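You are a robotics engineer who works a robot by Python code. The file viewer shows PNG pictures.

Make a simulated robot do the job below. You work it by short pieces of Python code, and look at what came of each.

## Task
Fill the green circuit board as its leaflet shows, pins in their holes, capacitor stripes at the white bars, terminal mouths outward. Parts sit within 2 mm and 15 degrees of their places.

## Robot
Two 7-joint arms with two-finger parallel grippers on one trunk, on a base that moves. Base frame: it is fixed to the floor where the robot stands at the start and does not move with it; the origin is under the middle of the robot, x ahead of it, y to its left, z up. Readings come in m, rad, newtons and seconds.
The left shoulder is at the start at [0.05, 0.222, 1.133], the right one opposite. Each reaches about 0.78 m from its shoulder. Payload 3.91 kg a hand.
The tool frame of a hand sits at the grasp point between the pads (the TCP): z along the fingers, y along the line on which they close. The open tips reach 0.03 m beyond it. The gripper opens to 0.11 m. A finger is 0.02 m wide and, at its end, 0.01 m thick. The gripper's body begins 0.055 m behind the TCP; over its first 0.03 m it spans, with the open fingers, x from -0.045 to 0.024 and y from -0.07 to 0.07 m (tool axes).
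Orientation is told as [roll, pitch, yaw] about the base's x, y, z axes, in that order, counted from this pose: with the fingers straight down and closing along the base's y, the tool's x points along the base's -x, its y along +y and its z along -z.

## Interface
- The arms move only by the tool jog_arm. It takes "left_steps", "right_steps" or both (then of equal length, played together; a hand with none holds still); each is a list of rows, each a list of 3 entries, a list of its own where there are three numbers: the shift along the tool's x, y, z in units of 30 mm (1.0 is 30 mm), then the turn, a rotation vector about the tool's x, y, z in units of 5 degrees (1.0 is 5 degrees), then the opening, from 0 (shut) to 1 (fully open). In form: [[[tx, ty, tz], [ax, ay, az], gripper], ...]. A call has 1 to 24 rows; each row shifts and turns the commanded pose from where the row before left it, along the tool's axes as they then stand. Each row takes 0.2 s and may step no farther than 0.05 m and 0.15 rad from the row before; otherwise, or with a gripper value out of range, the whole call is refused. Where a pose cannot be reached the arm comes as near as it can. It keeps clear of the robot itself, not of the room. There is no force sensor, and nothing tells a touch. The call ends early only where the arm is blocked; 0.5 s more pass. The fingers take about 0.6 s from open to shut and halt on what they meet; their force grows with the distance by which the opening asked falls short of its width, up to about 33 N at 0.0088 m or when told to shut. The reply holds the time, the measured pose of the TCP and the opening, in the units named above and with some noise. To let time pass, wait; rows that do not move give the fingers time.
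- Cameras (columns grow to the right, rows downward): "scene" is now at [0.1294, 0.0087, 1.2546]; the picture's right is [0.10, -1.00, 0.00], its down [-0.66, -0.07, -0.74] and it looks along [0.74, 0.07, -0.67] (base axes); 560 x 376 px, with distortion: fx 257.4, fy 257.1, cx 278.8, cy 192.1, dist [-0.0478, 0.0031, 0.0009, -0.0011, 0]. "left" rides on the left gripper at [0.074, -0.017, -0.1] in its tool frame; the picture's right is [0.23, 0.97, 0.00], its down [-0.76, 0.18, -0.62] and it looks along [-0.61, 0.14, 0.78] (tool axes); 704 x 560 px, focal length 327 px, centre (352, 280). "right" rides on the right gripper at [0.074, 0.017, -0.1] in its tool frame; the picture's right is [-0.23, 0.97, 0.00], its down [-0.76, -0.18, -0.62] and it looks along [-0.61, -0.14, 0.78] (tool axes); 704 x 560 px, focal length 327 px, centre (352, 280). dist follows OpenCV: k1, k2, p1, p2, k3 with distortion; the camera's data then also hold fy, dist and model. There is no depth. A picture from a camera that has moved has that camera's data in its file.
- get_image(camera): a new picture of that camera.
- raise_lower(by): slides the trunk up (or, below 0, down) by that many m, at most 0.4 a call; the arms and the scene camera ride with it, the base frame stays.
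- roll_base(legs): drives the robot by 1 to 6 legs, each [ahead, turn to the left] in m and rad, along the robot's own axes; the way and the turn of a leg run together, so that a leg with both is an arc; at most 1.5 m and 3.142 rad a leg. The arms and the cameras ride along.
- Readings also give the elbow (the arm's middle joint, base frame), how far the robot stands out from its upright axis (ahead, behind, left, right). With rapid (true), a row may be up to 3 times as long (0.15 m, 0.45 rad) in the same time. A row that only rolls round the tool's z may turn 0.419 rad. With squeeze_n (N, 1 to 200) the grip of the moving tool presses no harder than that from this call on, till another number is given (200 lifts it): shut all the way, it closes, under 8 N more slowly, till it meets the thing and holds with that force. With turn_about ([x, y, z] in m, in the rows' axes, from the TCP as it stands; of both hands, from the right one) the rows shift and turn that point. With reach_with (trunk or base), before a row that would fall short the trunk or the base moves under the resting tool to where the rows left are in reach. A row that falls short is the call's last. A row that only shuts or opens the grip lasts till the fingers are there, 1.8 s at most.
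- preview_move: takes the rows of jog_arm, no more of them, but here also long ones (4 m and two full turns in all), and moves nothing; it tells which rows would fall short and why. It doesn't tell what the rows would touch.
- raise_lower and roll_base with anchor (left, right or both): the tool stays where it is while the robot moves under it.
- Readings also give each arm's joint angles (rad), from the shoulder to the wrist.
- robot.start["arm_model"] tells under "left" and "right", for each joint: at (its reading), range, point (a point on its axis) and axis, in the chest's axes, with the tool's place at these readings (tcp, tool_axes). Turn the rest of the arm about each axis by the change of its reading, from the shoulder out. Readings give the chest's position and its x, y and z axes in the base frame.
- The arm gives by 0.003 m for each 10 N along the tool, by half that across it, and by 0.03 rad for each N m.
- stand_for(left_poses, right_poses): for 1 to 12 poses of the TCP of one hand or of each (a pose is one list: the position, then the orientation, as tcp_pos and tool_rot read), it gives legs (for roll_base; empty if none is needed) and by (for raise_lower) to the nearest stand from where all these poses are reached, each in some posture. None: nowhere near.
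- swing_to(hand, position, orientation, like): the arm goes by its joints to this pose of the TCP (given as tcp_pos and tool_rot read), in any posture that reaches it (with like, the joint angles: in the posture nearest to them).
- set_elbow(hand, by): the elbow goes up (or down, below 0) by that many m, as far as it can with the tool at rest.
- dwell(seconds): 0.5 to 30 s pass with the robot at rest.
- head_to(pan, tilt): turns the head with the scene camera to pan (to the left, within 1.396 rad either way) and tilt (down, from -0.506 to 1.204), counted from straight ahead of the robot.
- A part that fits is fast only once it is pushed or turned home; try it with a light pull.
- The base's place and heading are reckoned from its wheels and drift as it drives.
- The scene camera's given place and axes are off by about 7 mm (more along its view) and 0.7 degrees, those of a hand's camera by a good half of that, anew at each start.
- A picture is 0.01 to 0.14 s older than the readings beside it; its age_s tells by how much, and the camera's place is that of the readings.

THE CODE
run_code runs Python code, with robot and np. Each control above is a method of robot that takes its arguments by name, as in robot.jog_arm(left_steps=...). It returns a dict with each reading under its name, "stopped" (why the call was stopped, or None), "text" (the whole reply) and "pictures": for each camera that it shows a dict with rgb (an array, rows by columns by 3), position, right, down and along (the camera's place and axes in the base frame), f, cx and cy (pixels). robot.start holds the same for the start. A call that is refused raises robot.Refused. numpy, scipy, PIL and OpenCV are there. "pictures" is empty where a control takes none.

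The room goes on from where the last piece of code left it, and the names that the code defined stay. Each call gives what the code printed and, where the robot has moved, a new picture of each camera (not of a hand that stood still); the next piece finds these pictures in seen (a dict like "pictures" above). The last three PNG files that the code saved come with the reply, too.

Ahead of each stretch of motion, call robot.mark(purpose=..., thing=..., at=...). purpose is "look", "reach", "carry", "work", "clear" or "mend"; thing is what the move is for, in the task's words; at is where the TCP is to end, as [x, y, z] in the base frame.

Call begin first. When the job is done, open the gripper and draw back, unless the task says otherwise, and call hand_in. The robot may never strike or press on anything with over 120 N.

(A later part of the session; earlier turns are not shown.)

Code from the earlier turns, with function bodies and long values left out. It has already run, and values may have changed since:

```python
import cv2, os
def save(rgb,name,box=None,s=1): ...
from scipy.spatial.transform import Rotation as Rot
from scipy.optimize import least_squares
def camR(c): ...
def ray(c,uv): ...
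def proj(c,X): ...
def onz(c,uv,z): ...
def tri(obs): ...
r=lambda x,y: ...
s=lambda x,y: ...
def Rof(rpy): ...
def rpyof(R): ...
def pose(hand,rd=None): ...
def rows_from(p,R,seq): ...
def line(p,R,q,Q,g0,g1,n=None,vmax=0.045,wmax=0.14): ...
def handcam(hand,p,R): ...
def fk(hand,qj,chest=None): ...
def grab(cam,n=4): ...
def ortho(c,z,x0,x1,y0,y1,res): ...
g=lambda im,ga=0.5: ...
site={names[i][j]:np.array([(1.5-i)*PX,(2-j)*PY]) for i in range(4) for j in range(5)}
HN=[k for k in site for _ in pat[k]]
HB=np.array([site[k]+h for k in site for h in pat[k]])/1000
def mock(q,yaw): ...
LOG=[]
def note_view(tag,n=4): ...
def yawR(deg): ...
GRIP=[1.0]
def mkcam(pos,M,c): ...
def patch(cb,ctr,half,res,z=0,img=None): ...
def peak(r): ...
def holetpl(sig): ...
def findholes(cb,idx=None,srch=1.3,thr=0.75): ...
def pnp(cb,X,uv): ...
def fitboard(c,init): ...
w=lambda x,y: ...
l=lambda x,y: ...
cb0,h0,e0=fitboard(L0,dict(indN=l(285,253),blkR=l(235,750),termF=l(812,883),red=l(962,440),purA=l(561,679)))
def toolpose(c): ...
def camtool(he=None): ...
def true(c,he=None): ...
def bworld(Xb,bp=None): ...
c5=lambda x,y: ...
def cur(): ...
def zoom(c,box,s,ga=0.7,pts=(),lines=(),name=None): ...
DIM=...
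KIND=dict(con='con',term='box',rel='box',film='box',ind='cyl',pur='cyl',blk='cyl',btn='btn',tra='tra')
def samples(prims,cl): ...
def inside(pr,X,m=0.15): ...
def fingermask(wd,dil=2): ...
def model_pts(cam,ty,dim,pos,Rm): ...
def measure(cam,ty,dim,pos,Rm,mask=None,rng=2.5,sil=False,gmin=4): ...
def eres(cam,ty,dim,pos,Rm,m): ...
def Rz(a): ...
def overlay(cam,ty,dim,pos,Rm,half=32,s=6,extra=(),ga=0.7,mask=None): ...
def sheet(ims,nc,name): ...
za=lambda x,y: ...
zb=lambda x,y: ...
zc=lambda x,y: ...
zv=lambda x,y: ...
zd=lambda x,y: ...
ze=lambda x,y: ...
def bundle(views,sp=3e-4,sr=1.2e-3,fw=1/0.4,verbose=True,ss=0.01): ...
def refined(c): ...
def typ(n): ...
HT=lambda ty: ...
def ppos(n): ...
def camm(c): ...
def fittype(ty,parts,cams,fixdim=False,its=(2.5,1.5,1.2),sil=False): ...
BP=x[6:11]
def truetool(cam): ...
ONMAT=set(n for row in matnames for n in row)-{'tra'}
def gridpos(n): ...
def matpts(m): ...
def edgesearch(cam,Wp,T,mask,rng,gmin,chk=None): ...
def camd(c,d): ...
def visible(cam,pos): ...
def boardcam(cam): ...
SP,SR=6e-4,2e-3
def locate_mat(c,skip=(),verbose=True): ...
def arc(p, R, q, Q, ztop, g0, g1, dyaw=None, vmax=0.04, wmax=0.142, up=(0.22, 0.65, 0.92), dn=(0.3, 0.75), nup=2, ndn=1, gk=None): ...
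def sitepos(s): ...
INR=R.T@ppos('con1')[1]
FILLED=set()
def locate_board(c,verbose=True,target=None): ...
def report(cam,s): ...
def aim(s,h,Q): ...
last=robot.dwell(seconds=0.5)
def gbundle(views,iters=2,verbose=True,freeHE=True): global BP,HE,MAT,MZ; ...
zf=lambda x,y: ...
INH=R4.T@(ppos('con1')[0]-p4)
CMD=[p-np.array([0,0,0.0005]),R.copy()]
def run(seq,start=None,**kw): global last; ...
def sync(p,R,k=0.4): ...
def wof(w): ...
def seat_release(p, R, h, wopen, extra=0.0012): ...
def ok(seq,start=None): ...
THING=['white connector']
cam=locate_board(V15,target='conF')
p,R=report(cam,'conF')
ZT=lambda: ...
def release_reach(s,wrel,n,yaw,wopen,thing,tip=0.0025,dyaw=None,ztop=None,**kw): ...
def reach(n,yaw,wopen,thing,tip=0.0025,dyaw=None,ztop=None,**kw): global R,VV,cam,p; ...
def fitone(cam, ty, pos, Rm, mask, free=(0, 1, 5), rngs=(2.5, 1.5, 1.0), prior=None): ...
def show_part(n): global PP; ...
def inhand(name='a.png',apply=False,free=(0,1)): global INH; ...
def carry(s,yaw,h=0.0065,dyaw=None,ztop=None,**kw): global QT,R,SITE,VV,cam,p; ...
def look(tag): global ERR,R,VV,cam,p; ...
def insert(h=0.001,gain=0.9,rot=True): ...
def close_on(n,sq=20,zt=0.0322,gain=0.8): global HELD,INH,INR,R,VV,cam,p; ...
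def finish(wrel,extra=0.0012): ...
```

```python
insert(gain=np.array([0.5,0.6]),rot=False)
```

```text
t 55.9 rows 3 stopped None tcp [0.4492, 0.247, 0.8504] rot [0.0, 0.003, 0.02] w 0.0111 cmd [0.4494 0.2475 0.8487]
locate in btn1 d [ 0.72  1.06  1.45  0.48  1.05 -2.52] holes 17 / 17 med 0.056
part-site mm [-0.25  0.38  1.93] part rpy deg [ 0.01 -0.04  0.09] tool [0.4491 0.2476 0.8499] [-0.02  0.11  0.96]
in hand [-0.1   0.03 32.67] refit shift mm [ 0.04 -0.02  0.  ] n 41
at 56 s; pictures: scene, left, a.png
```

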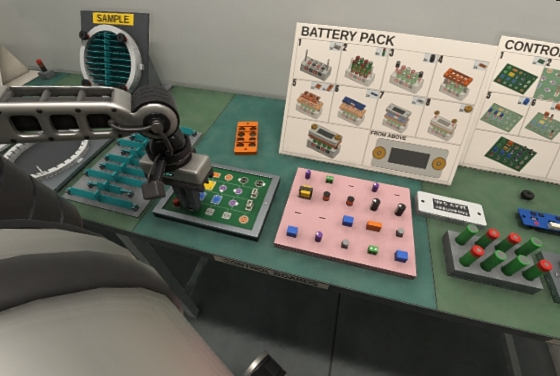

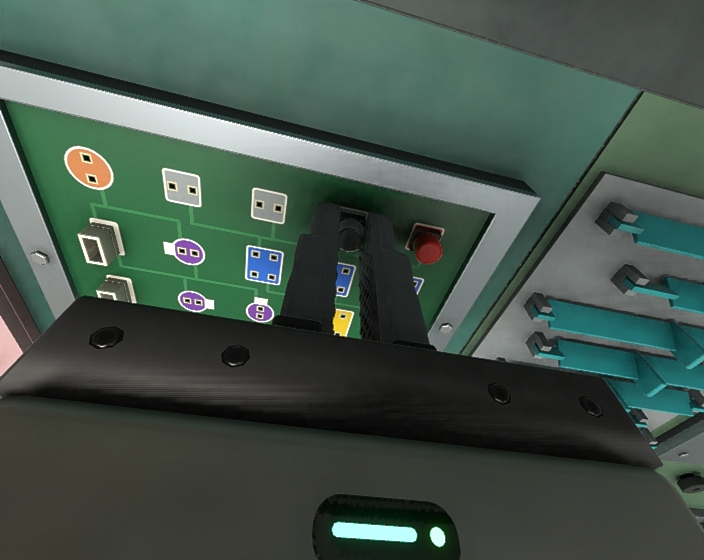

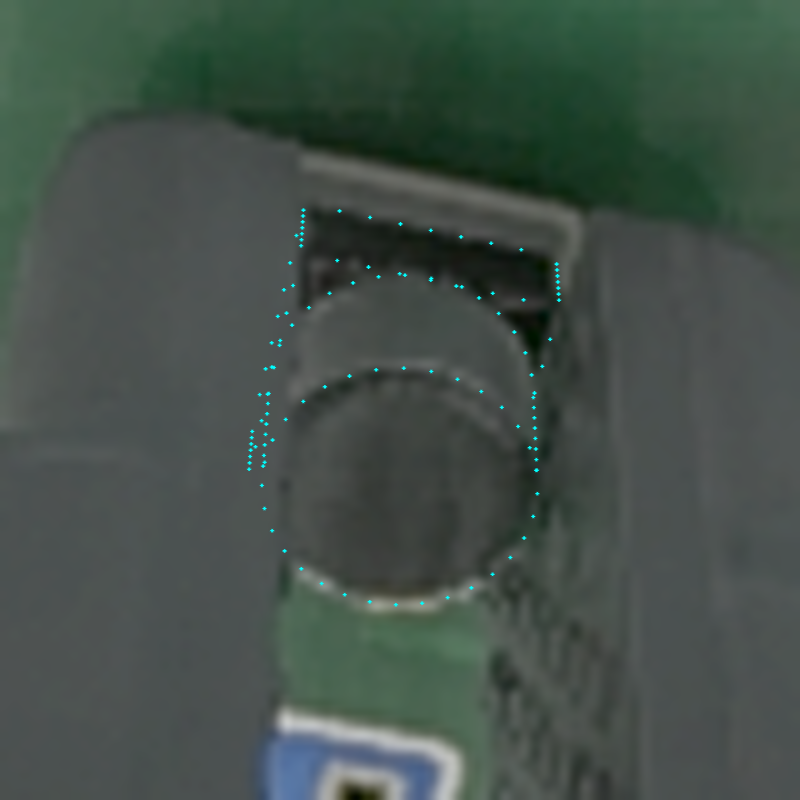

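```python
finish(0.021,extra=0.0008)
reach('btnB',0,0.022,'grey push button',tip=0.0025)
```

```text
t 56.3 rows 1 stopped None tcp [0.4486, 0.2475, 0.8476] rot [0.0, 0.003, 0.02] w 0.0111 cmd [0.4494 0.2474 0.8459]
locate seat btn1 d [ 1.31  1.06  0.66  0.17  0.62 -2.51] holes 15 / 15 med 0.057
part-site mm [-0.17  0.52 -0.65] part rpy deg [ 0.05 -0.06  0.11] tool [0.4491 0.2477 0.8474] [0.02 0.1  0.97]
t 56.9 rows 1 stopped None tcp [0.4483, 0.2478, 0.8467] rot [0.0, 0.003, 0.02] w 0.0212 cmd [0.4494 0.2474 0.8459]
t 60.4 rows 16 stopped None tcp [0.4993, -0.1639, 0.8503] rot [0.0, 0.003, 0.02] w 0.0212 cmd [ 0.5002 -0.1639  0.848 ]
locate pre btnB d [-1.76  0.45  0.11 -0.04  0.8   0.69] n 561 med 0.183
  true-cmd mm [-1.32 -0.83  0.29] mrad [0.3 1.3 6.1]
part refit mm [0.06 0.  ] deg 5.9 103 | in tool [-1.45  0.79 32.79] tool rpy [0.02 0.08 1.18]
at 60 s; pictures: scene, left, a.png
```

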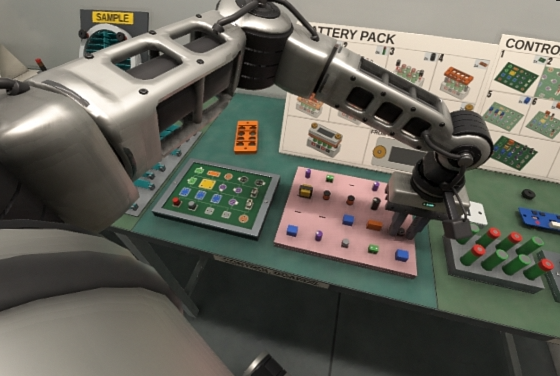

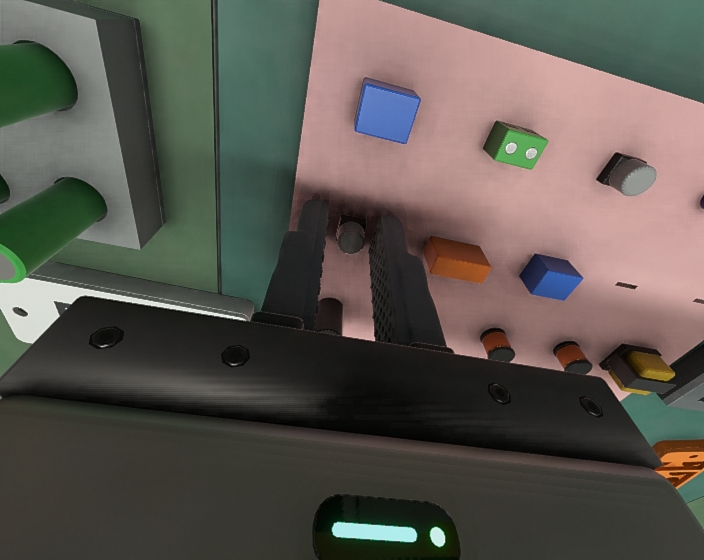

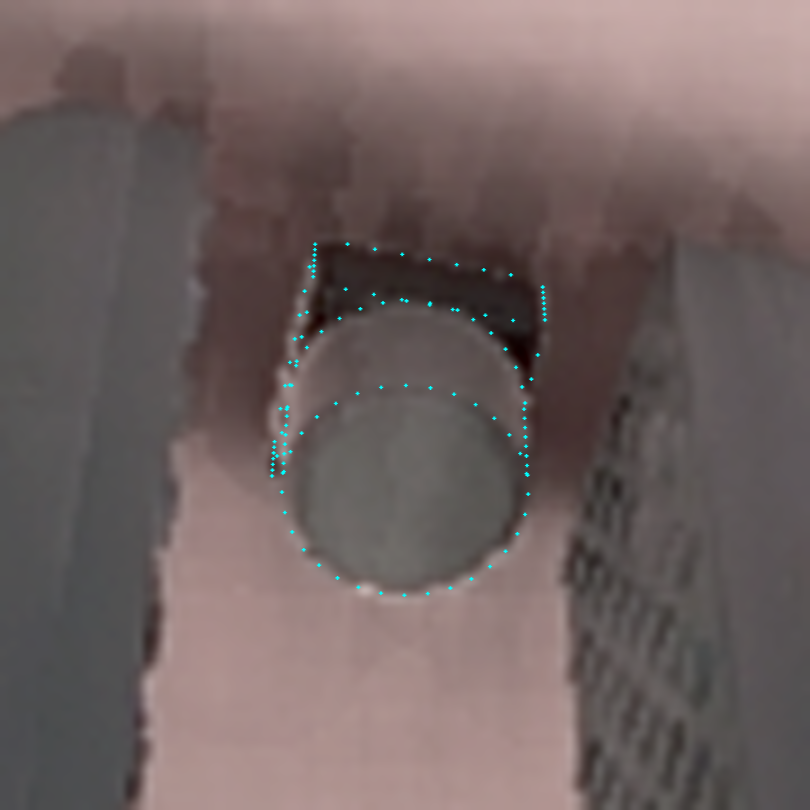

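```python
def close_on(n,sq=20,zlo=0.0312,zhi=0.0336,gain=0.6,thr=0.00095):
    global cam,p,R,VV,INH,INR,HELD,T0
    t=R.T@(PP[0]-p); T0=t.copy(); dlt=np.zeros(3)
    if abs(t[1])>thr or abs(t[0])>0.002 or not zlo<t[2]<zhi:
        dlt=gain*(R@np.array([t[0] if abs(t[0])>0.001 else 0,t[1],0])); dlt[2]=0 if zlo<t[2]<zhi else gain*((zlo+zhi)/2-t[2])
    cp,cR=CMD; seq=([(cp+dlt,cR,GRIP[0])]*2 if dlt.any() else [])
    seq.append((cp+dlt,cR,0.0))
    run(seq,squeeze_n=sq); ONMAT.discard(n); VV=note_view('grasp '+n); cam=locate_mat(VV); p,R=truetool(cam); sync(p,R,0.2)
    ty=typ(n); t=R.T@(PP[0]-p); print('before',(T0*1000).round(2),'as it stood, in tool',(t*1000).round(2))
    t[1]=0.00003; Rm=PP[1]
    if not dlt.any(): t[2]=min(t[2],T0[2]+0.0001)
    if KIND[ty]!='cyl':
        a=rpyof(R)[2]-Rot.from_matrix(Rm).as_euler('xyz')[2]; Rm=Rz((a+np.pi/4)%(np.pi/2)-np.pi/4)@Rm
    INH=t; INR=R.T@Rm; HELD=n; inhand(name='b.png',apply=True,free=(0,))
close_on('btnB')
assert 0.009<last['left_width']<0.013
carry('btn2',0,h=0.006)
```

```text
t 61.2 rows 1 stopped None tcp [0.4992, -0.1638, 0.8503] rot [0.0, 0.003, 0.02] w 0.0116 cmd [ 0.4997 -0.1642  0.8481]
locate grasp btnB d [-1.73  0.55  0.29 -0.86 -1.04  1.13] n 480 med 0.183
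  true-cmd mm [-0.9  -0.35  0.39] mrad [-0.8 -1.5  3.6]
before [-1.45  0.79 32.79] as it stood, in tool [-1.48  0.67 33.  ]
in hand [-1.48  0.03 32.89] refit shift mm [-0.21  0.    0.  ] n 45
t 64.9 rows 15 stopped None tcp [0.4495, 0.2098, 0.8553] rot [-0.002, 0.0, 0.01] w 0.0115 cmd [0.4482 0.2102 0.8542]
locate hover btn2 d [ 0.37  0.71  0.74  0.11 -0.3  -2.27] holes 13 / 13 med 0.046
part-site mm [1.96 0.07 6.43] part rpy deg [-0.   -0.01 -0.38] tool [0.4502 0.2103 0.8547] [-0.04 -0.06  0.49]
  true-cmd mm [1.95 0.11 0.43] mrad [-0.1 -0.2 -6.6]
in hand [-1.69  0.03 32.89] refit shift mm [ 0.02 -0.37  0.  ] n 48
at 65 s; pictures: scene, left, b.png, a.png
```

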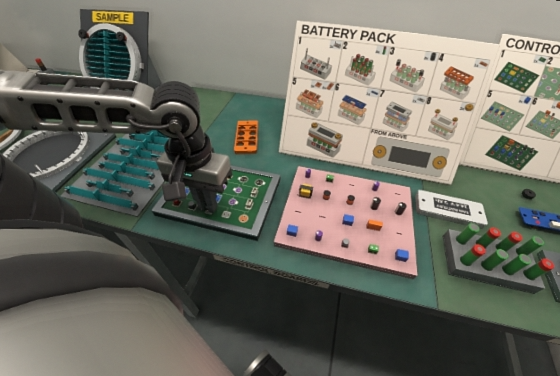

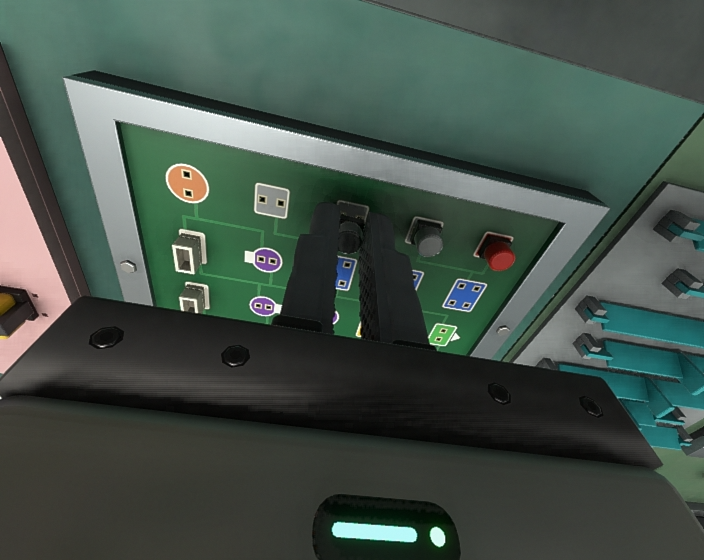

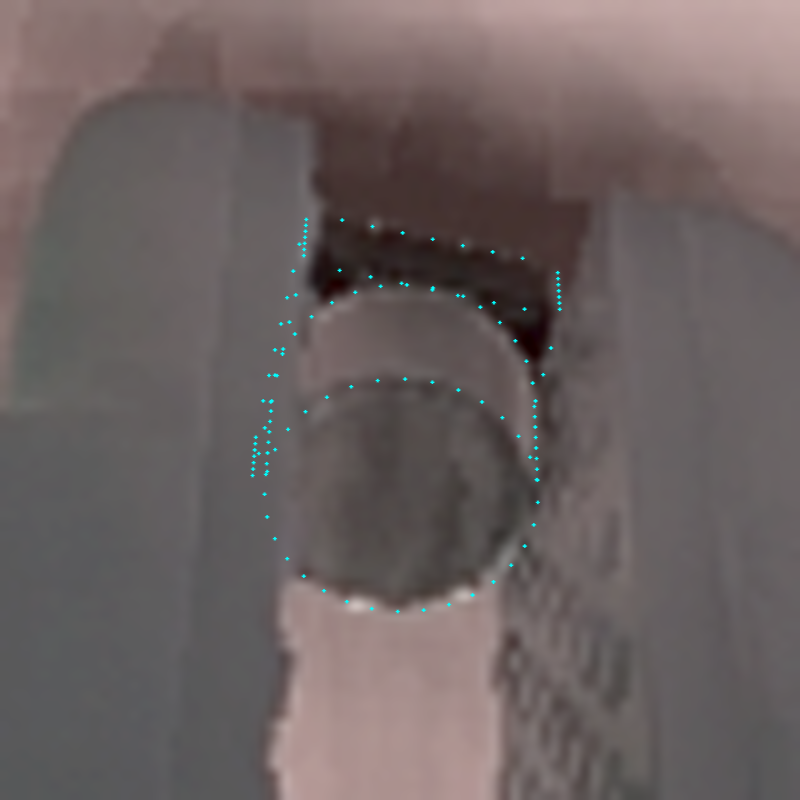

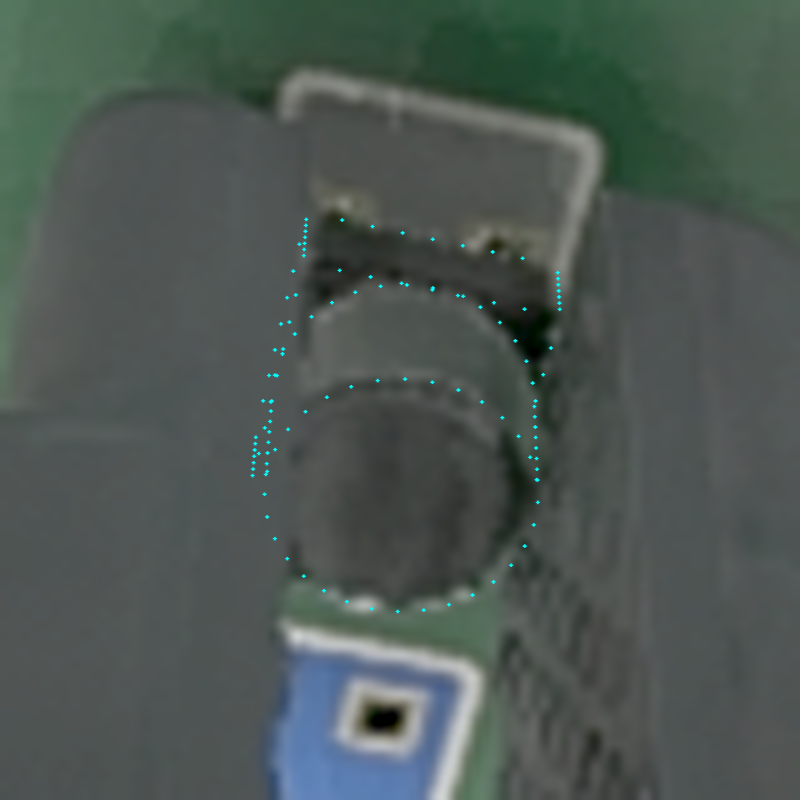

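```python
insert(gain=np.array([0.62,0.4]),rot=False)
```

```text
t 65.7 rows 3 stopped None tcp [0.4485, 0.2096, 0.8487] rot [-0.002, 0.0, 0.01] w 0.0115 cmd [0.4478 0.2102 0.849 ]
locate in btn2 d [-0.15  0.92  1.34 -0.53 -0.45 -0.09] holes 11 / 11 med 0.048
part-site mm [0.29 0.64 0.72] part rpy deg [-0.02  0.07 -0.39] tool [0.4485 0.2109 0.849 ] [-0.07  0.02  0.47]
in hand [-1.69  0.03 32.89] refit shift mm [ 0.02 -0.29  0.  ] n 48
at 66 s; pictures: scene, left, a.png
```

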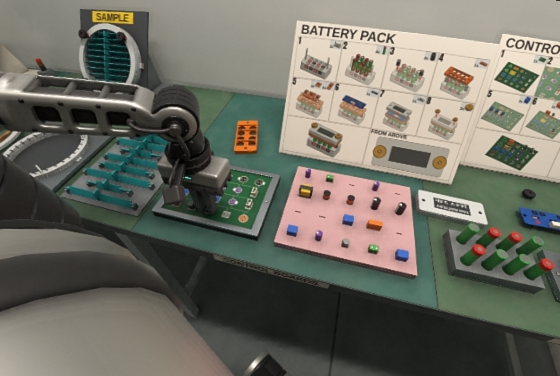

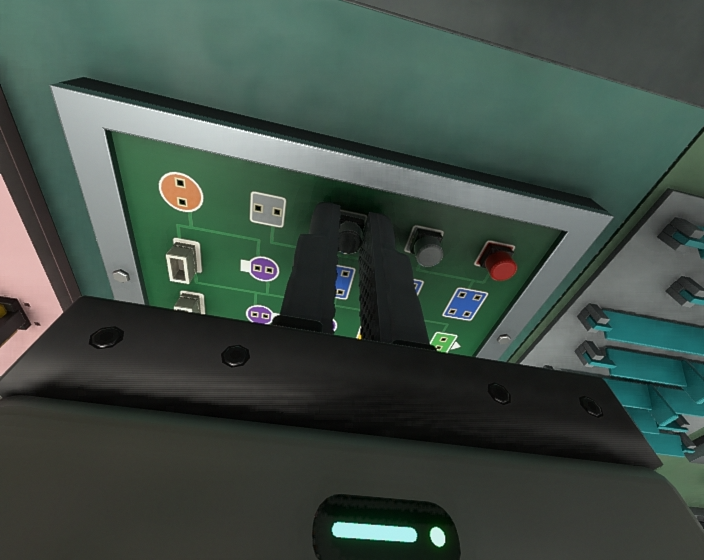

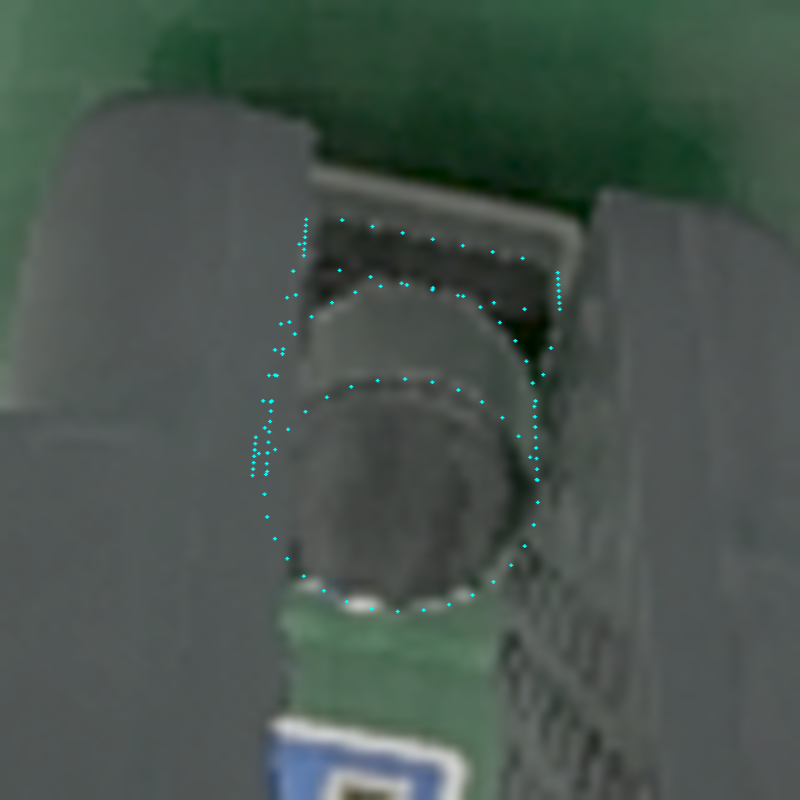

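```python
_sync=sync
def sync(p,R,k=0.15): _sync(p,R,min(k,0.15))
finish(0.021)
reach('btnC',0,0.022,'grey push button',tip=0.0025)
# frame model in the board frame: outer/inner half sizes and top height
FR=np.array([0.0845,0.1125,0.0725,0.098,0.0015,0.,0.])
def framepts(F):
    u=np.linspace(-.96,.96,36); o=np.ones(36); z=0*o; X=[];T=[]
    for hx,hy in((F[0],F[1]),(F[2],F[3])):
        X+=[np.c_[hx*o,hy*u],np.c_[-hx*o,hy*u],np.c_[hx*u,hy*o],np.c_[hx*u,-hy*o]]; T+=[np.c_[z,o,z]]*2+[np.c_[o,z,z]]*2
    X=np.vstack(X)+F[5:7]; return bworld(np.c_[X,np.full(len(X),F[4])]),np.vstack(T)@Rz(BP[3]).T
tags=['W1','hover conF','seat conF','hover conN','seat conN','hover red','in red','hover btn1']
fv=[[c for c in LOG if c['tag']==t][0] for t in tags]
for c in fv:
    if c['tag']!='W1':
        ks=list(c['holes']); X=bworld(HB[ks]); U=np.array([c['holes'][k][0] for k in ks])
        c['d']=least_squares(lambda d:np.r_[((proj(camd(c,d),X)-U)/0.1).ravel(),d/np.r_[[SP]*3,[SR]*3]],c['d'],x_scale=1e-3).x
c=fv[3]; cb=boardcam(camd(c,c['d']))
for z in(0.001,0.002,0.003): print(z,onz(cb,(279,21),z),onz(cb,(317,72),z))
c=fv[5]; cb=boardcam(camd(c,c['d']))
for z in(0.001,0.002,0.003): print(z,onz(cb,(457,170),z),onz(cb,(413,189),z))
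```

```text
t 66.2 rows 1 stopped None tcp [0.4491, 0.2093, 0.8475] rot [-0.002, 0.002, 0.008] w 0.0115 cmd [0.4478 0.21   0.847 ]
locate seat btn2 d [ 0.71  0.76 -0.34  0.69  0.05 -2.35] holes 12 / 12 med 0.045
part-site mm [ 0.83 -0.34  0.13] part rpy deg [-0.06  0.08 -0.44] tool [0.4491 0.2099 0.8484] [-0.1   0.03  0.43]
t 66.7 rows 1 stopped None tcp [0.4483, 0.2085, 0.8458] rot [-0.004, 0.002, 0.008] w 0.0215 cmd [0.4478 0.21   0.847 ]
t 69.8 rows 13 stopped None tcp [0.4477, -0.0645, 0.8463] rot [-0.002, 0.002, 0.008] w 0.0215 cmd [ 0.4466 -0.0649  0.848 ]
locate pre btnC d [ 0.83  0.42  1.15 -0.11 -0.24  0.78] n 464 med 0.132
  true-cmd mm [ 1.25  0.85 -1.11] mrad [-1.1  1.9 -5.2]
part refit mm [0.43 0.23] deg 1.3 106 | in tool [ 0.77 -0.58 31.39] tool rpy [-0.06  0.11  0.53]
0.001 [-0.0834 -0.113   0.001 ] [-0.0722 -0.0984  0.001 ]
0.002 [-0.0835 -0.1129  0.002 ] [-0.0724 -0.0983  0.002 ]
0.003 [-0.0835 -0.1127  0.003 ] [-0.0725 -0.0982  0.003 ]
0.001 [-0.0842  0.1145  0.001 ] [-0.072   0.0992  0.001 ]
0.002 [-0.0845  0.1141  0.002 ] [-0.0723  0.0989  0.002 ]
0.003 [-0.0848  0.1137  0.003 ] [-0.0727  0.0986  0.003 ]
at 70 s; pictures: scene, left, a.png
```

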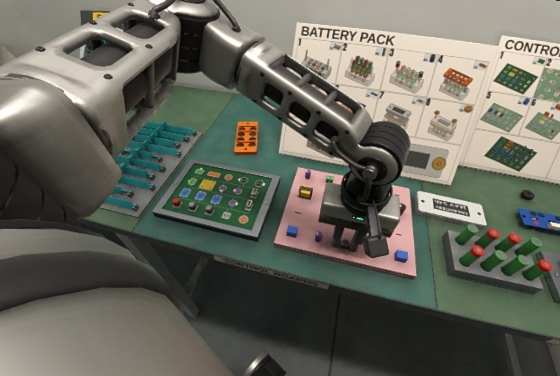

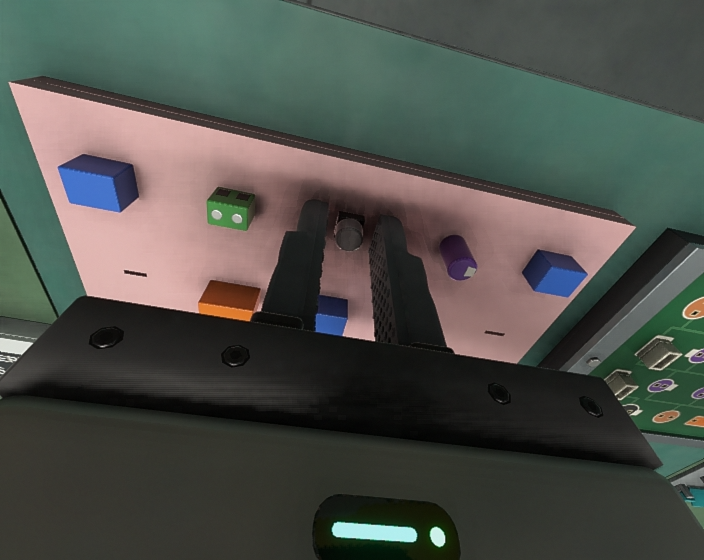

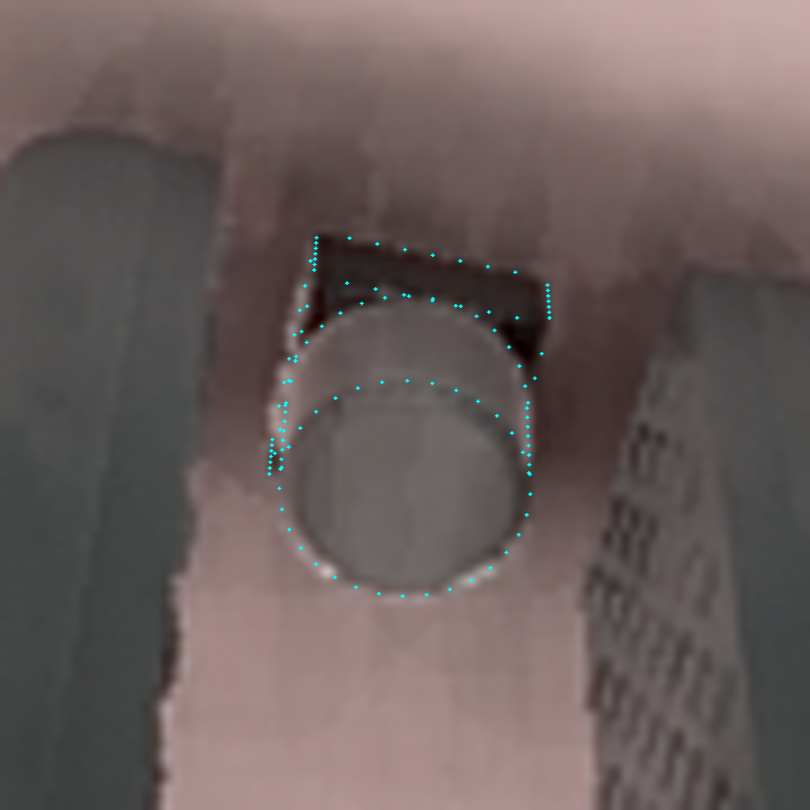

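```python
FR=np.array([0.084,0.1132,0.0724,0.0985,0.002,0.,0.])
PLACED={'conF':('con',90),'conN':('con',90),'red':('btn',0),'btn1':('btn',0),'btn2':('btn',0)}
def partsmask(cam,filled,base):
    m=base.copy()
    for s in filled:
        if s not in PLACED: continue
        ty,a=PLACED[s]; Wp=model_pts(cam,ty,DIM[ty],sitepos(s),Rz(BP[3]+np.radians(a)))[-1]
        if ((Wp-cam['position'])@camR(cam)[:,2]).min()<0.02: continue
        h=cv2.convexHull(proj(cam,Wp).round().astype(np.int32)); cv2.fillConvexPoly(m,h,1); cv2.polylines(m,[h],True,1,7)
    return m
def framemeas(cam,mask,rng):
    Wp,T=framepts(FR); fwd=(Wp-cam['position'])@camR(cam)[:,2]>0.03
    uv=proj(cam,Wp); t=proj(cam,Wp+T*1e-3)-uv; t/=np.linalg.norm(t,axis=1)[:,None]+1e-9; n=np.c_[-t[:,1],t[:,0]]
    # normal pointing onto the frame's top face
    Fm=FR.copy(); Fm[0]=Fm[2]=(FR[0]+FR[2])/2; Fm[1]=Fm[3]=(FR[1]+FR[3])/2
    side=np.repeat([[-1,0],[1,0],[0,-1],[0,1],[1,0],[-1,0],[0,1],[0,-1]],36,0); inw=np.c_[side,np.zeros(len(side))]@Rz(BP[3]).T
    n*=np.sign(((proj(cam,Wp+inw*1e-3)-uv)*n).sum(1))[:,None]
    ok=fwd&(uv[:,0]>5)&(uv[:,0]<698)&(uv[:,1]>5)&(uv[:,1]<555); ii=np.clip(np.nan_to_num(uv).round().astype(int),0,[703,559]); ok&=mask[ii[:,1],ii[:,0]]==0
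    idx=np.where(ok)[0]; s=np.arange(-rng-0.5,rng+0.51,0.25); im=cam['rgb'][...,2].astype(np.float32); prof=0
    for k in(-2,-1,0,1,2):
        Q=uv[idx,None]+n[idx,None]*s[None,:,None]+t[idx,None]*k
        prof=prof+cv2.remap(im,Q[...,0].astype(np.float32),Q[...,1].astype(np.float32),cv2.INTER_CUBIC)/5
    gr=prof[:,4:]-prof[:,:-4]; s2=s[2:-2]; j=gr[:,1:-1].argmax(1)+1; r_=np.arange(len(idx)); a,b,c=gr[r_,j-1],gr[r_,j],gr[r_,j+1]
    off=s2[j]+0.25*np.clip(0.5*(a-c)/np.minimum(a-2*b+c,-1e-6),-1,1); good=(b>20)&(j>1)&(j<len(s2)-2)
    return idx[good],(uv[idx]+n[idx]*off[:,None])[good],n[idx][good]
for rng in(3,1.5):
    ms=[framemeas(camd(c,c['d']),partsmask(camd(c,c['d']),c.get('filled',()),fingermask(c['rd']['left_width'],4)),rng) for c in fv]
    def f(x):
        out=[]; Wp=framepts(x[:7])[0]
        for i,(c,m) in enumerate(zip(fv,ms)):
            d=x[7+6*i:13+6*i]; cm=camd(c,d); ks=list(c['holes'])
            out+=[((proj(cm,Wp[m[0]])-m[1])*m[2]).sum(1)/0.3,((proj(cm,bworld(HB[ks]))-np.array([c['holes'][k][0] for k in ks]))/0.07).ravel(),d/np.r_[[1e-3]*3,[2e-3]*3]]
        return np.concatenate(out)
    r=least_squares(f,np.r_[FR,np.concatenate([c['d'] for c in fv])],x_scale=1e-3,loss='cauchy',f_scale=2); FR=r.x[:7]; print(FR*1000)
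Wp=framepts(FR)[0]
for i,(c,m) in enumerate(zip(fv,ms)):
    d=r.x[7+6*i:13+6*i]; e=((proj(camd(c,d),Wp[m[0]])-m[1])*m[2]).sum(1)
    print(c['tag'],((d-c['d'])*1000).round(2),[(int(k),int((m[0]//36==k).sum()),round(float(np.median(e[m[0]//36==k])),2)) for k in np.unique(m[0]//36)])
```

```text
[ 83.9427 114.3129  72.9366  98.9904   2.1131  -0.0714   0.5189]
[ 83.8872 114.2654  72.9457  98.9127   2.2365  -0.1577   0.453 ]
W1 [ 0.08  0.05  0.35 -0.88  0.47  0.15] [(0, 28, 0.02), (1, 15, -0.3), (2, 13, -0.08), (3, 36, 0.03), (4, 31, 0.14), (5, 13, 0.26), (6, 19, 0.47), (7, 36, -0.15)]
hover conF [ 0.03  0.01 -0.16  1.06 -0.05  0.14] [(0, 2, 0.42), (2, 17, -0.07), (3, 30, 0.29), (4, 21, -0.06), (6, 21, 0.2), (7, 20, -0.22)]
seat conF [-0.   -0.01  0.13 -1.06  0.6  -0.09] [(2, 15, 0.34), (3, 26, -0.05), (4, 21, -0.04), (5, 1, 0.12), (6, 18, -0.18), (7, 18, 0.26)]
hover conN [-0.12 -0.01  0.25 -1.51  0.07 -0.69] [(1, 25, -0.05), (2, 17, 0.17), (3, 25, -0.02), (5, 28, 0.15), (6, 24, -0.03), (7, 15, -0.02)]
seat conN [-0.1  -0.05  0.3  -1.71  0.4  -0.54] [(1, 21, 0.94), (2, 14, 0.18), (3, 22, 0.01), (5, 23, 0.5), (6, 21, -0.08), (7, 14, 0.33)]
hover red [ 0.05  0.01  0.03 -0.12  1.04  0.  ] [(1, 27, 0.05), (2, 10, -0.11), (5, 29, -0.19), (6, 6, 0.08), (7, 3, -0.14)]
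in red [ 0.01 -0.01  0.08  0.32  1.04  0.2 ] [(1, 27, 0.04), (2, 10, -0.12), (5, 29, -0.13), (6, 5, 0.07), (7, 2, -0.19)]
hover btn1 [ 0.06 -0.01 -0.    0.17  0.62 -0.01] [(1, 33, 0.06), (2, 17, -0.05), (3, 15, -0.14), (5, 36, -0.19), (6, 18, -0.02), (7, 24, -0.12)]
at 70 s; pictures: none, as the robot has not moved
```

```python
RES=2e-4; gx=np.arange(-0.074,0.074,RES); gy=np.arange(-0.1,0.1,RES); GY,GX=np.meshgrid(gy,gx); GP=np.c_[GX.ravel(),GY.ravel(),np.zeros(GX.size)]
def bortho(cb,mask):
    uv=proj(cb,GP).astype(np.float32); u,v=uv[:,0].reshape(GX.shape),uv[:,1].reshape(GX.shape)
    im=cv2.remap(cb['rgb'],u,v,cv2.INTER_CUBIC); bad=cv2.remap(mask,u,v,cv2.INTER_NEAREST,borderValue=1)
    return im,bad
srcs=[]
for t in ['hover conF','hover conN','hover red','hover btn1','W1']:
    c=[c for c in LOG if c['tag']==t][0]; ks=list(c['holes']); cm=camd(c,c['d']); cb,_=pnp(boardcam(cm),np.c_[HB[ks],np.zeros(len(ks))],np.array([c['holes'][k][0] for k in ks]))
    mk=partsmask(cm,c.get('filled',()),fingermask(c['rd']['left_width'],8 if t!='W1' else 2))
    if t!='W1': cv2.circle(mk,(352,215),32,1,-1)
    srcs.append((cb,mk)+bortho(cb,mk))
srcs.append((cb0,fingermask(0.11,2))+bortho(cb0,fingermask(0.11,2)))
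ref=srcs[-1][2]; save(ref[::-1,::-1],'a.png',None,1.3); save(srcs[0][2][::-1,::-1]*(1-srcs[0][3][::-1,::-1,None]),'b.png',None,1.3)
```

```text
at 70 s; pictures: a.png, b.png
```

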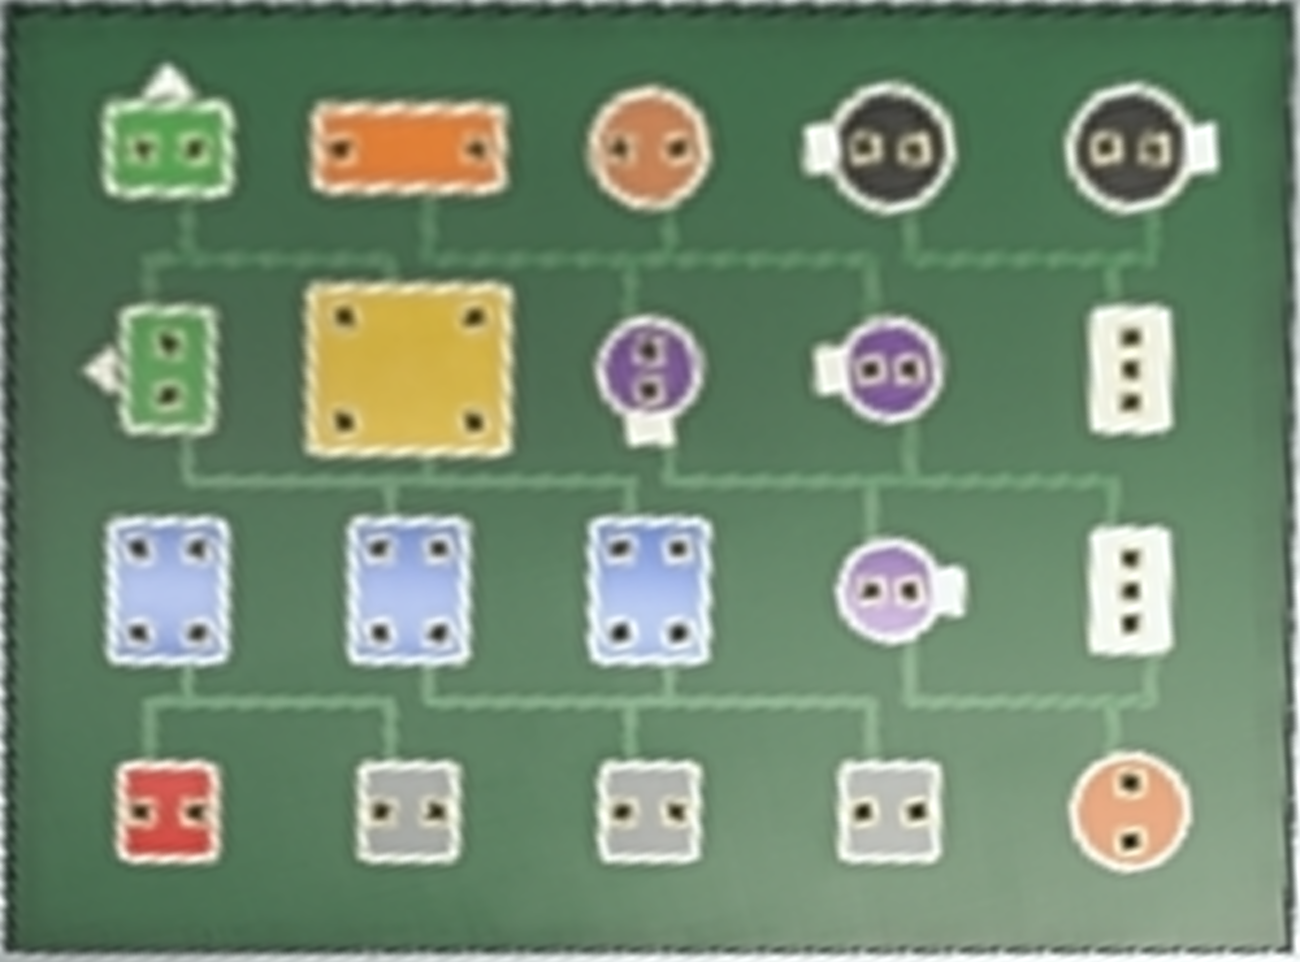

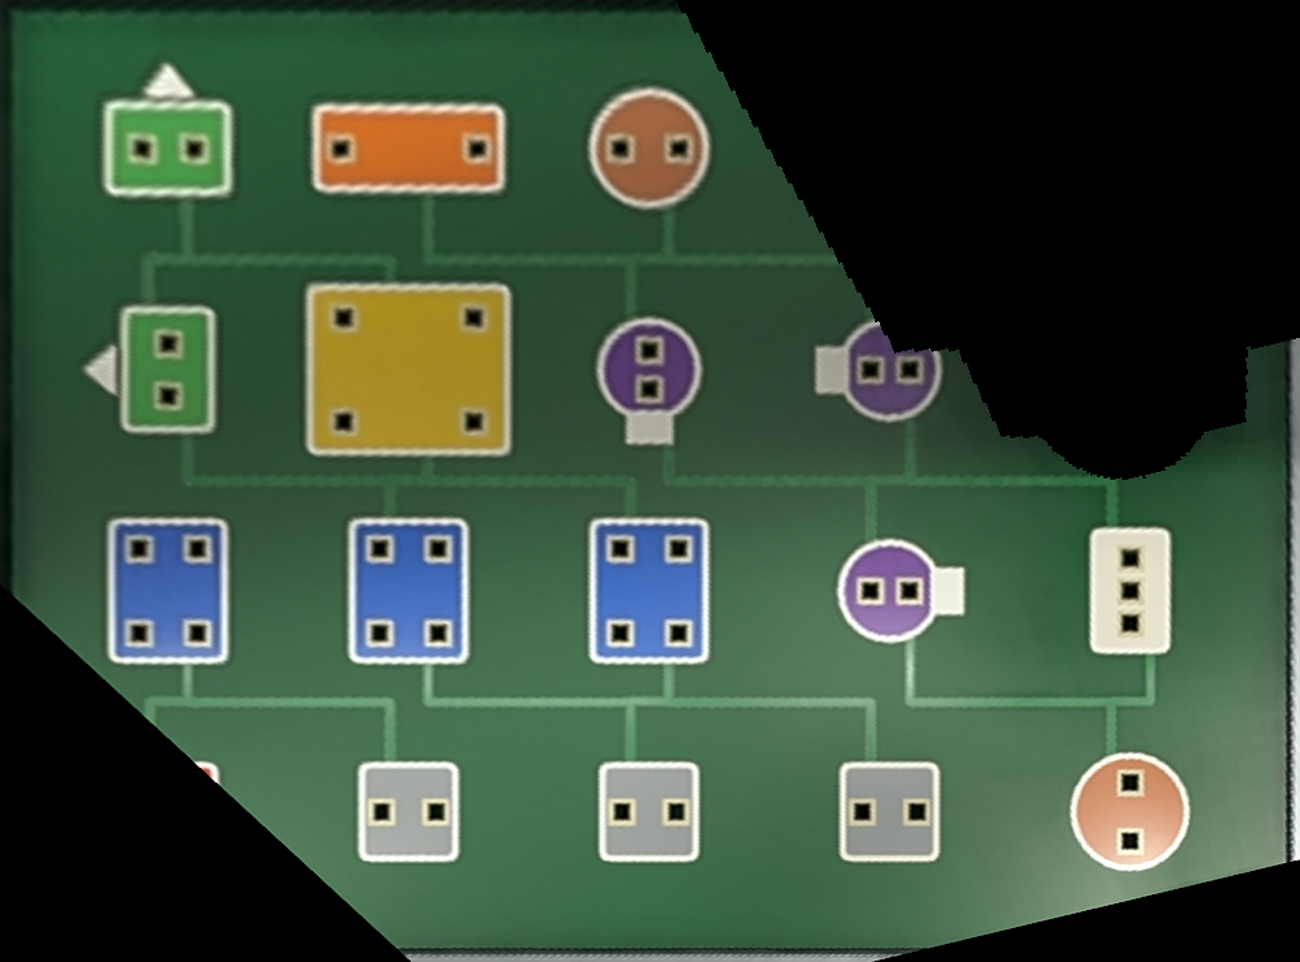

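```python
OUT=dict(termF=(7.35,9.9),termL=(9.9,7.35),film=(6.85,14.8),indF=9.2,indN=9.2,blkL=9.8,blkR=9.8,trafo=(13.25,15.7),purA=8.,purB=8.,purC=8.,conF=(9.7,6.25),conN=(9.7,6.25))
for k in('rel0','rel1','rel2'): OUT[k]=(11.15,9.3)
for k in('red','btn1','btn2','btn3'): OUT[k]=(7.7,7.7)
BAR=dict(termF=(1,0),termL=(0,1),blkL=(0,1),blkR=(0,-1),purA=(-1,0),purB=(0,1),purC=(0,-1))
LX=[];LN=[];LK=[];LS=[]
for s_,o in OUT.items():
    pts=[]
    if np.isscalar(o):
        for a in np.arange(20)*np.pi/10: n=np.array([np.cos(a),np.sin(a)]); pts.append((n*o,-n))
    else:
        for ax in(0,1):
            for sg in(-1,1):
                for u in np.arange(-(o[1-ax]-2.5),o[1-ax]-2.4,(o[1-ax]-2.5)/2):
                    X=np.zeros(2);n=np.zeros(2);X[ax]=sg*o[ax];X[1-ax]=u;n[ax]=-sg;pts.append((X,n))
    for X,n in pts:
        if s_ in BAR and X@BAR[s_]>0 and abs(np.cross(np.r_[X,0],np.r_[BAR[s_],0])[2])<5: continue
        LX.append(site[s_]+X);LN.append(n);LK.append(0);LS.append(s_)
for x_,segs in((34,[(77,40),(34,-34),(-40,-77)]),(0,[(71,3),(-3,-71)]),(-34,[(77,40),(34,-34),(-40,-77)])):
    for a,b in segs:
        for y_ in np.arange(a-3,b+2,-3.):
            if min(abs((y_+3+18.5)%37-18.5),abs((y_-3+18.5)%37-18.5))<2: continue
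            LX.append(np.array([x_,y_]));LN.append(np.array([1.,0]));LK.append(1);LS.append('')
for ys,xs in(((71,34,-3,-40,-77),(36.5,38,39.5)),((77,3,-34,-71),(31.5,30,28.5)),((71,-3,-40),(2.5,4)),((40,3,-34,-71),(-2.5,-4)),((71,34,-3,-40,-77),(-31.5,-30)),((77,40,3,-34,-71),(-36.5,-38,-39.5))):
    for y_ in ys:
        for x_ in xs: LX.append(np.array([x_,y_]));LN.append(np.array([0,1.]));LK.append(1);LS.append('')
LX=np.array(LX)/1000;LN=np.array(LN);LK=np.array(LK);LS=np.array(LS)
def linemeas(cam,mask,rng):
    Wp=bworld(LX); Nn=np.c_[LN,np.zeros(len(LN))]@Rz(BP[3]).T; T=np.c_[-Nn[:,1],Nn[:,0],0*Nn[:,0]]
    uv=proj(cam,Wp); t=proj(cam,Wp+T*1e-3)-uv; t/=np.linalg.norm(t,axis=1)[:,None]; n=np.c_[-t[:,1],t[:,0]]; sc=((proj(cam,Wp+Nn*1e-3)-uv)*n).sum(1); n*=np.sign(sc)[:,None]; sc=abs(sc)
    ok=((Wp-cam['position'])@camR(cam)[:,2]>0.03)&(uv[:,0]>6)&(uv[:,0]<697)&(uv[:,1]>6)&(uv[:,1]<554)&(sc>0.9); ii=np.clip(uv.round().astype(int),0,[703,559]); ok&=mask[ii[:,1],ii[:,0]]==0
    idx=np.where(ok)[0]; s=np.arange(-rng,rng+0.01,0.25); im=cam['rgb'].astype(np.float32); imE=im[...,0].copy(); imR=im[...,1].copy()
    def pr(img,sh):
        o=0
        for k in(-1,0,1):
            Q=uv[idx,None]+n[idx,None]*(s[None,:]+sh[:,None])[...,None]+t[idx,None]*k
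            o=o+cv2.remap(img,Q[...,0].astype(np.float32),Q[...,1].astype(np.float32),cv2.INTER_CUBIC)/3
        return o
    o1=np.ones(len(idx)); w_=sc[idx]*0.8
    ge=pr(imE,0.5*o1)-pr(imE,-0.5*o1); gr=(pr(imR,-w_+0.6)-pr(imR,-w_-0.6)+pr(imR,w_-0.6)-pr(imR,w_+0.6))/2
    G_=np.where(LK[idx,None]==0,ge,gr); j=G_[:,1:-1].argmax(1)+1; r_=np.arange(len(idx)); a,b,c=G_[r_,j-1],G_[r_,j],G_[r_,j+1]
    off=s[j]+0.25*np.clip(0.5*(a-c)/np.minimum(a-2*b+c,-1e-6),-1,1); good=(b>np.where(LK[idx]==0,18,6))&(j>1)&(j<len(s)-2)
    return idx[good],(uv[idx]+n[idx]*off[:,None])[good],n[idx][good],sc[idx][good]
# calibrate outline offsets on the early pictures
acc={0:[],1:[]}
for t in ['hover conF','seat conF','hover conN','hover red','hover btn1']:
    c=[c for c in LOG if c['tag']==t][0]; cm=camd(c,c['d']); m=linemeas(cm,partsmask(cm,c.get('filled',()),fingermask(c['rd']['left_width'],6)),1.5)
    e=((m[1]-proj(cm,bworld(LX[m[0]])))*m[2]).sum(1)/m[3]
    for k,ee in zip(m[0],e): acc.setdefault(LS[k] or 'trace',[]).append(ee)
print({k:(len(v),round(float(np.median(v)),2),round(float(np.std(v)),2)) for k,v in acc.items() if len(v)})
for k,v in acc.items():
    if k in OUT and len(v)>15: LX[LS==k]+=LN[LS==k]*np.median(v)/1000
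def locate_board(c,verbose=True,target=None,useholes=True):
    c['tp']=toolpose(c); p2,R2=pose('left',c['rd']); d0=0.5*np.r_[p2-c['tp'][0],Rot.from_matrix(R2@c['tp'][1].T).as_rotvec()]
    fm=fingermask(c['rd']['left_width'],dil=4); cv2.circle(fm,(352,228),18,1,-1) if c['rd']['left_width']<0.035 else None
    c.setdefault('filled',set(FILLED)); x=np.r_[d0,0,0,0]; WF=framepts(FR)[0]
    if 'heldmask' in c: fm|=c['heldmask']
    for it,(srch,rng) in enumerate(((2.4,5),(1.5,3),(0.8,1.5),(0.7,1.2))):
        cam=camd(c,x[:6]); cb=boardcam(cam); mask=partsmask(cam,c['filled'],fm); idx=[]
        for k in range(len(HB) if useholes else 0):
            u=proj(cb,np.r_[HB[k],0])[0]
            if HN[k] in c['filled'] or HN[k]==target or not(8<u[0]<696 and 8<u[1]<400) or mask[int(u[1]),int(u[0])]: continue
            idx.append(k)
        h=findholes(cb,idx,srch,0.72); ks=list(h); X=bworld(HB[ks]) if ks else np.zeros((0,3)); U=np.array([h[k][0] for k in ks]).reshape(-1,2)
        mf=framemeas(cam,mask,rng+0.7); ml=linemeas(cam,mask,rng); WL=bworld(LX[ml[0]])
        def f(x):
            cm=camd(c,x[:6]); Wf=(WF[mf[0]]-BP[:3])@Rz(x[8]).T+BP[:3]+[x[6],x[7],0]
            return np.r_[((proj(cm,X)-U)/0.12).ravel() if ks else [],((proj(cm,WL)-ml[1])*ml[2]).sum(1)/0.3,((proj(cm,Wf)-mf[1])*mf[2]).sum(1)/0.45,(x[:6]-d0)/np.r_[[7e-4]*3,[1.2e-3]*3],x[6:]/[4e-4,4e-4,3e-3]]
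        r=least_squares(f,x,x_scale=1e-3,loss='soft_l1' if it==0 else 'cauchy',f_scale=2); x=r.x
    e=np.linalg.norm(r.fun[:2*len(ks)].reshape(-1,2),axis=1)*0.12; el=r.fun[2*len(ks):2*len(ks)+len(WL)]*0.3
    c['d']=x[:6]; c['holes']={k:h[k] for k,ee in zip(ks,e) if ee<0.6}
    if verbose: print('locate',c['tag'],'d',(x[:6]*1000).round(2),'frame',(x[6:]*1000).round(2),'holes',len(c['holes']),'/',len(idx),'med',np.median(e).round(3) if ks else None,'lines',len(WL),np.median(abs(el)).round(2),'fr',len(mf[0]))
    return camd(c,x[:6])
for t in ['hover conF','seat conN','in red','hover btn2','in btn2','seat btn2']:
    c=[c for c in LOG if c['tag']==t][0]; d0=c['d'].copy(); tip=lambda d:(lambda pr:pr[0]+pr[1]@[0,0,0.032])(truetool(camd(c,d)))
    c2=dict(c); locate_board(c2,useholes=False); c3=dict(c); locate_board(c3)
    print('   tip shift no holes',((tip(c2['d'])-tip(d0))*1000).round(2),'all',((tip(c3['d'])-tip(d0))*1000).round(2))
```

```text
{np.str_('termF'): (47, 0.05, 0.09), np.str_('termL'): (51, 0.13, 0.08), np.str_('film'): (53, 0.05, 0.09), np.str_('indF'): (48, -0.01, 0.08), np.str_('indN'): (87, 0.06, 0.05), np.str_('trafo'): (66, -0.0, 0.07), np.str_('purA'): (60, -0.01, 0.07), np.str_('purB'): (41, 0.02, 0.08), np.str_('purC'): (72, -0.0, 0.05), np.str_('conF'): (8, 0.02, 0.06), np.str_('conN'): (45, 0.05, 0.03), np.str_('rel0'): (57, 0.01, 0.07), np.str_('rel1'): (76, -0.01, 0.09), np.str_('rel2'): (92, 0.01, 0.1), np.str_('btn1'): (78, 0.02, 0.04), np.str_('btn2'): (99, 0.03, 0.04), np.str_('btn3'): (100, 0.03, 0.04), 'trace': (602, -0.11, 0.08), np.str_('red'): (22, 0.02, 0.05)}
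locate hover conF d [ 1.44 -0.9   0.9   1.    1.08  0.49] frame [ 0.06 -0.16 -1.43] holes 0 / 0 med None lines 462 0.12 fr 111
locate hover conF d [ 1.41 -0.9   0.88  1.17  0.92  0.5 ] frame [ 0.05 -0.15 -1.34] holes 42 / 42 med 0.056 lines 462 0.1 fr 111
   tip shift no holes [0.05 0.   0.01] all [ 0.02  0.01 -0.01]
locate seat conN d [-0.24 -0.39  0.14 -0.36  0.53 -0.46] frame [-0.12  0.2  -0.45] holes 0 / 0 med None lines 391 0.11 fr 125
locate seat conN d [-0.26 -0.39  0.12 -0.18  0.53 -0.38] frame [-0.14  0.21 -0.3 ] holes 36 / 36 med 0.046 lines 391 0.1 fr 125
   tip shift no holes [0.05 0.02 0.  ] all [ 0.03  0.02 -0.01]
locate in red d [0.04 0.9  0.2  1.61 1.78 1.7 ] frame [-0.05 -0.09 -0.44] holes 0 / 0 med None lines 230 0.13 fr 73
locate in red d [0.07 0.89 0.16 1.38 1.87 1.48] frame [-0.05 -0.13 -0.55] holes 21 / 21 med 0.052 lines 230 0.13 fr 73
   tip shift no holes [-0.03  0.03  0.05] all [-0.01  0.    0.01]
locate hover btn2 d [ 0.43  0.87  0.87 -1.05  1.97 -3.08] frame [ 0.42 -0.14 -3.42] holes 0 / 0 med None lines 151 0.14 fr 144
locate hover btn2 d [ 0.41  0.82  0.84 -0.85  1.47 -3.06] frame [ 0.42 -0.17 -3.45] holes 13 / 13 med 0.058 lines 151 0.13 fr 145
   tip shift no holes [-0.02  0.12  0.13] all [-0.02  0.08  0.1 ]
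locate in btn2 d [-0.13  1.02  1.38 -1.14  0.14 -0.38] frame [ 0.49 -0.47 -1.65] holes 0 / 0 med None lines 143 0.14 fr 143
locate in btn2 d [-0.14  0.98  1.38 -0.99 -0.07 -0.38] frame [ 0.48 -0.49 -1.71] holes 13 / 13 med 0.049 lines 143 0.13 fr 145
   tip shift no holes [-0.01  0.08  0.04] all [-0.01  0.04  0.04]
locate seat btn2 d [ 0.75  0.84 -0.31  0.36  1.19 -2.62] frame [ 0.47 -0.48 -1.87] holes 0 / 0 med None lines 141 0.13 fr 146
locate seat btn2 d [ 0.74  0.8  -0.32  0.52  1.04 -2.63] frame [ 0.46 -0.5  -1.9 ] holes 14 / 14 med 0.047 lines 141 0.12 fr 147
   tip shift no holes [0.   0.07 0.03] all [0.   0.03 0.02]
at 70 s; pictures: none, as the robot has not moved
```

```python
LX[LK==1]+=LN[LK==1]*-0.0001
close_on('btnC')
assert 0.009<last['left_width']<0.013
carry('btn3',0,h=0.006)
```

```text
t 71.4 rows 1 stopped None tcp [0.4478, -0.0645, 0.8463] rot [-0.003, 0.002, 0.017] w 0.0114 cmd [ 0.4468 -0.0648  0.8478]
locate grasp btnC d [-0.24  1.    0.4  -0.36  0.36 -1.07] n 381 med 0.102
  true-cmd mm [ 1.06  0.84 -0.9 ] mrad [-1.9  0.8  3.2]
before [ 0.77 -0.58 31.39] as it stood, in tool [ 0.79 -0.66 31.44]
in hand [ 0.79  0.03 31.44] refit shift mm [0.13 0.   0.  ] n 39
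t 74.2 rows 12 stopped None tcp [0.4525, 0.1741, 0.8541] rot [0.001, 0.0, 0.015] w 0.011 cmd [0.4514 0.1733 0.8528]
locate hover btn3 d [ 1.17  0.29  0.18 -1.47  0.55 -2.79] frame [ 0.43 -0.38 -1.86] holes 13 / 13 med 0.06 lines 139 0.08 fr 152
part-site mm [0.4  1.02 6.16] part rpy deg [ 0.23  0.03 -0.05] tool [0.4518 0.1742 0.8529] [0.11 0.1  0.82]
  true-cmd mm [0.4  0.9  0.16] mrad [ 4.   0.6 -0.8]
in hand [ 0.92  0.03 31.44] refit shift mm [-0.   -0.13  0.  ] n 38
at 74 s; pictures: scene, left, b.png, a.png
```

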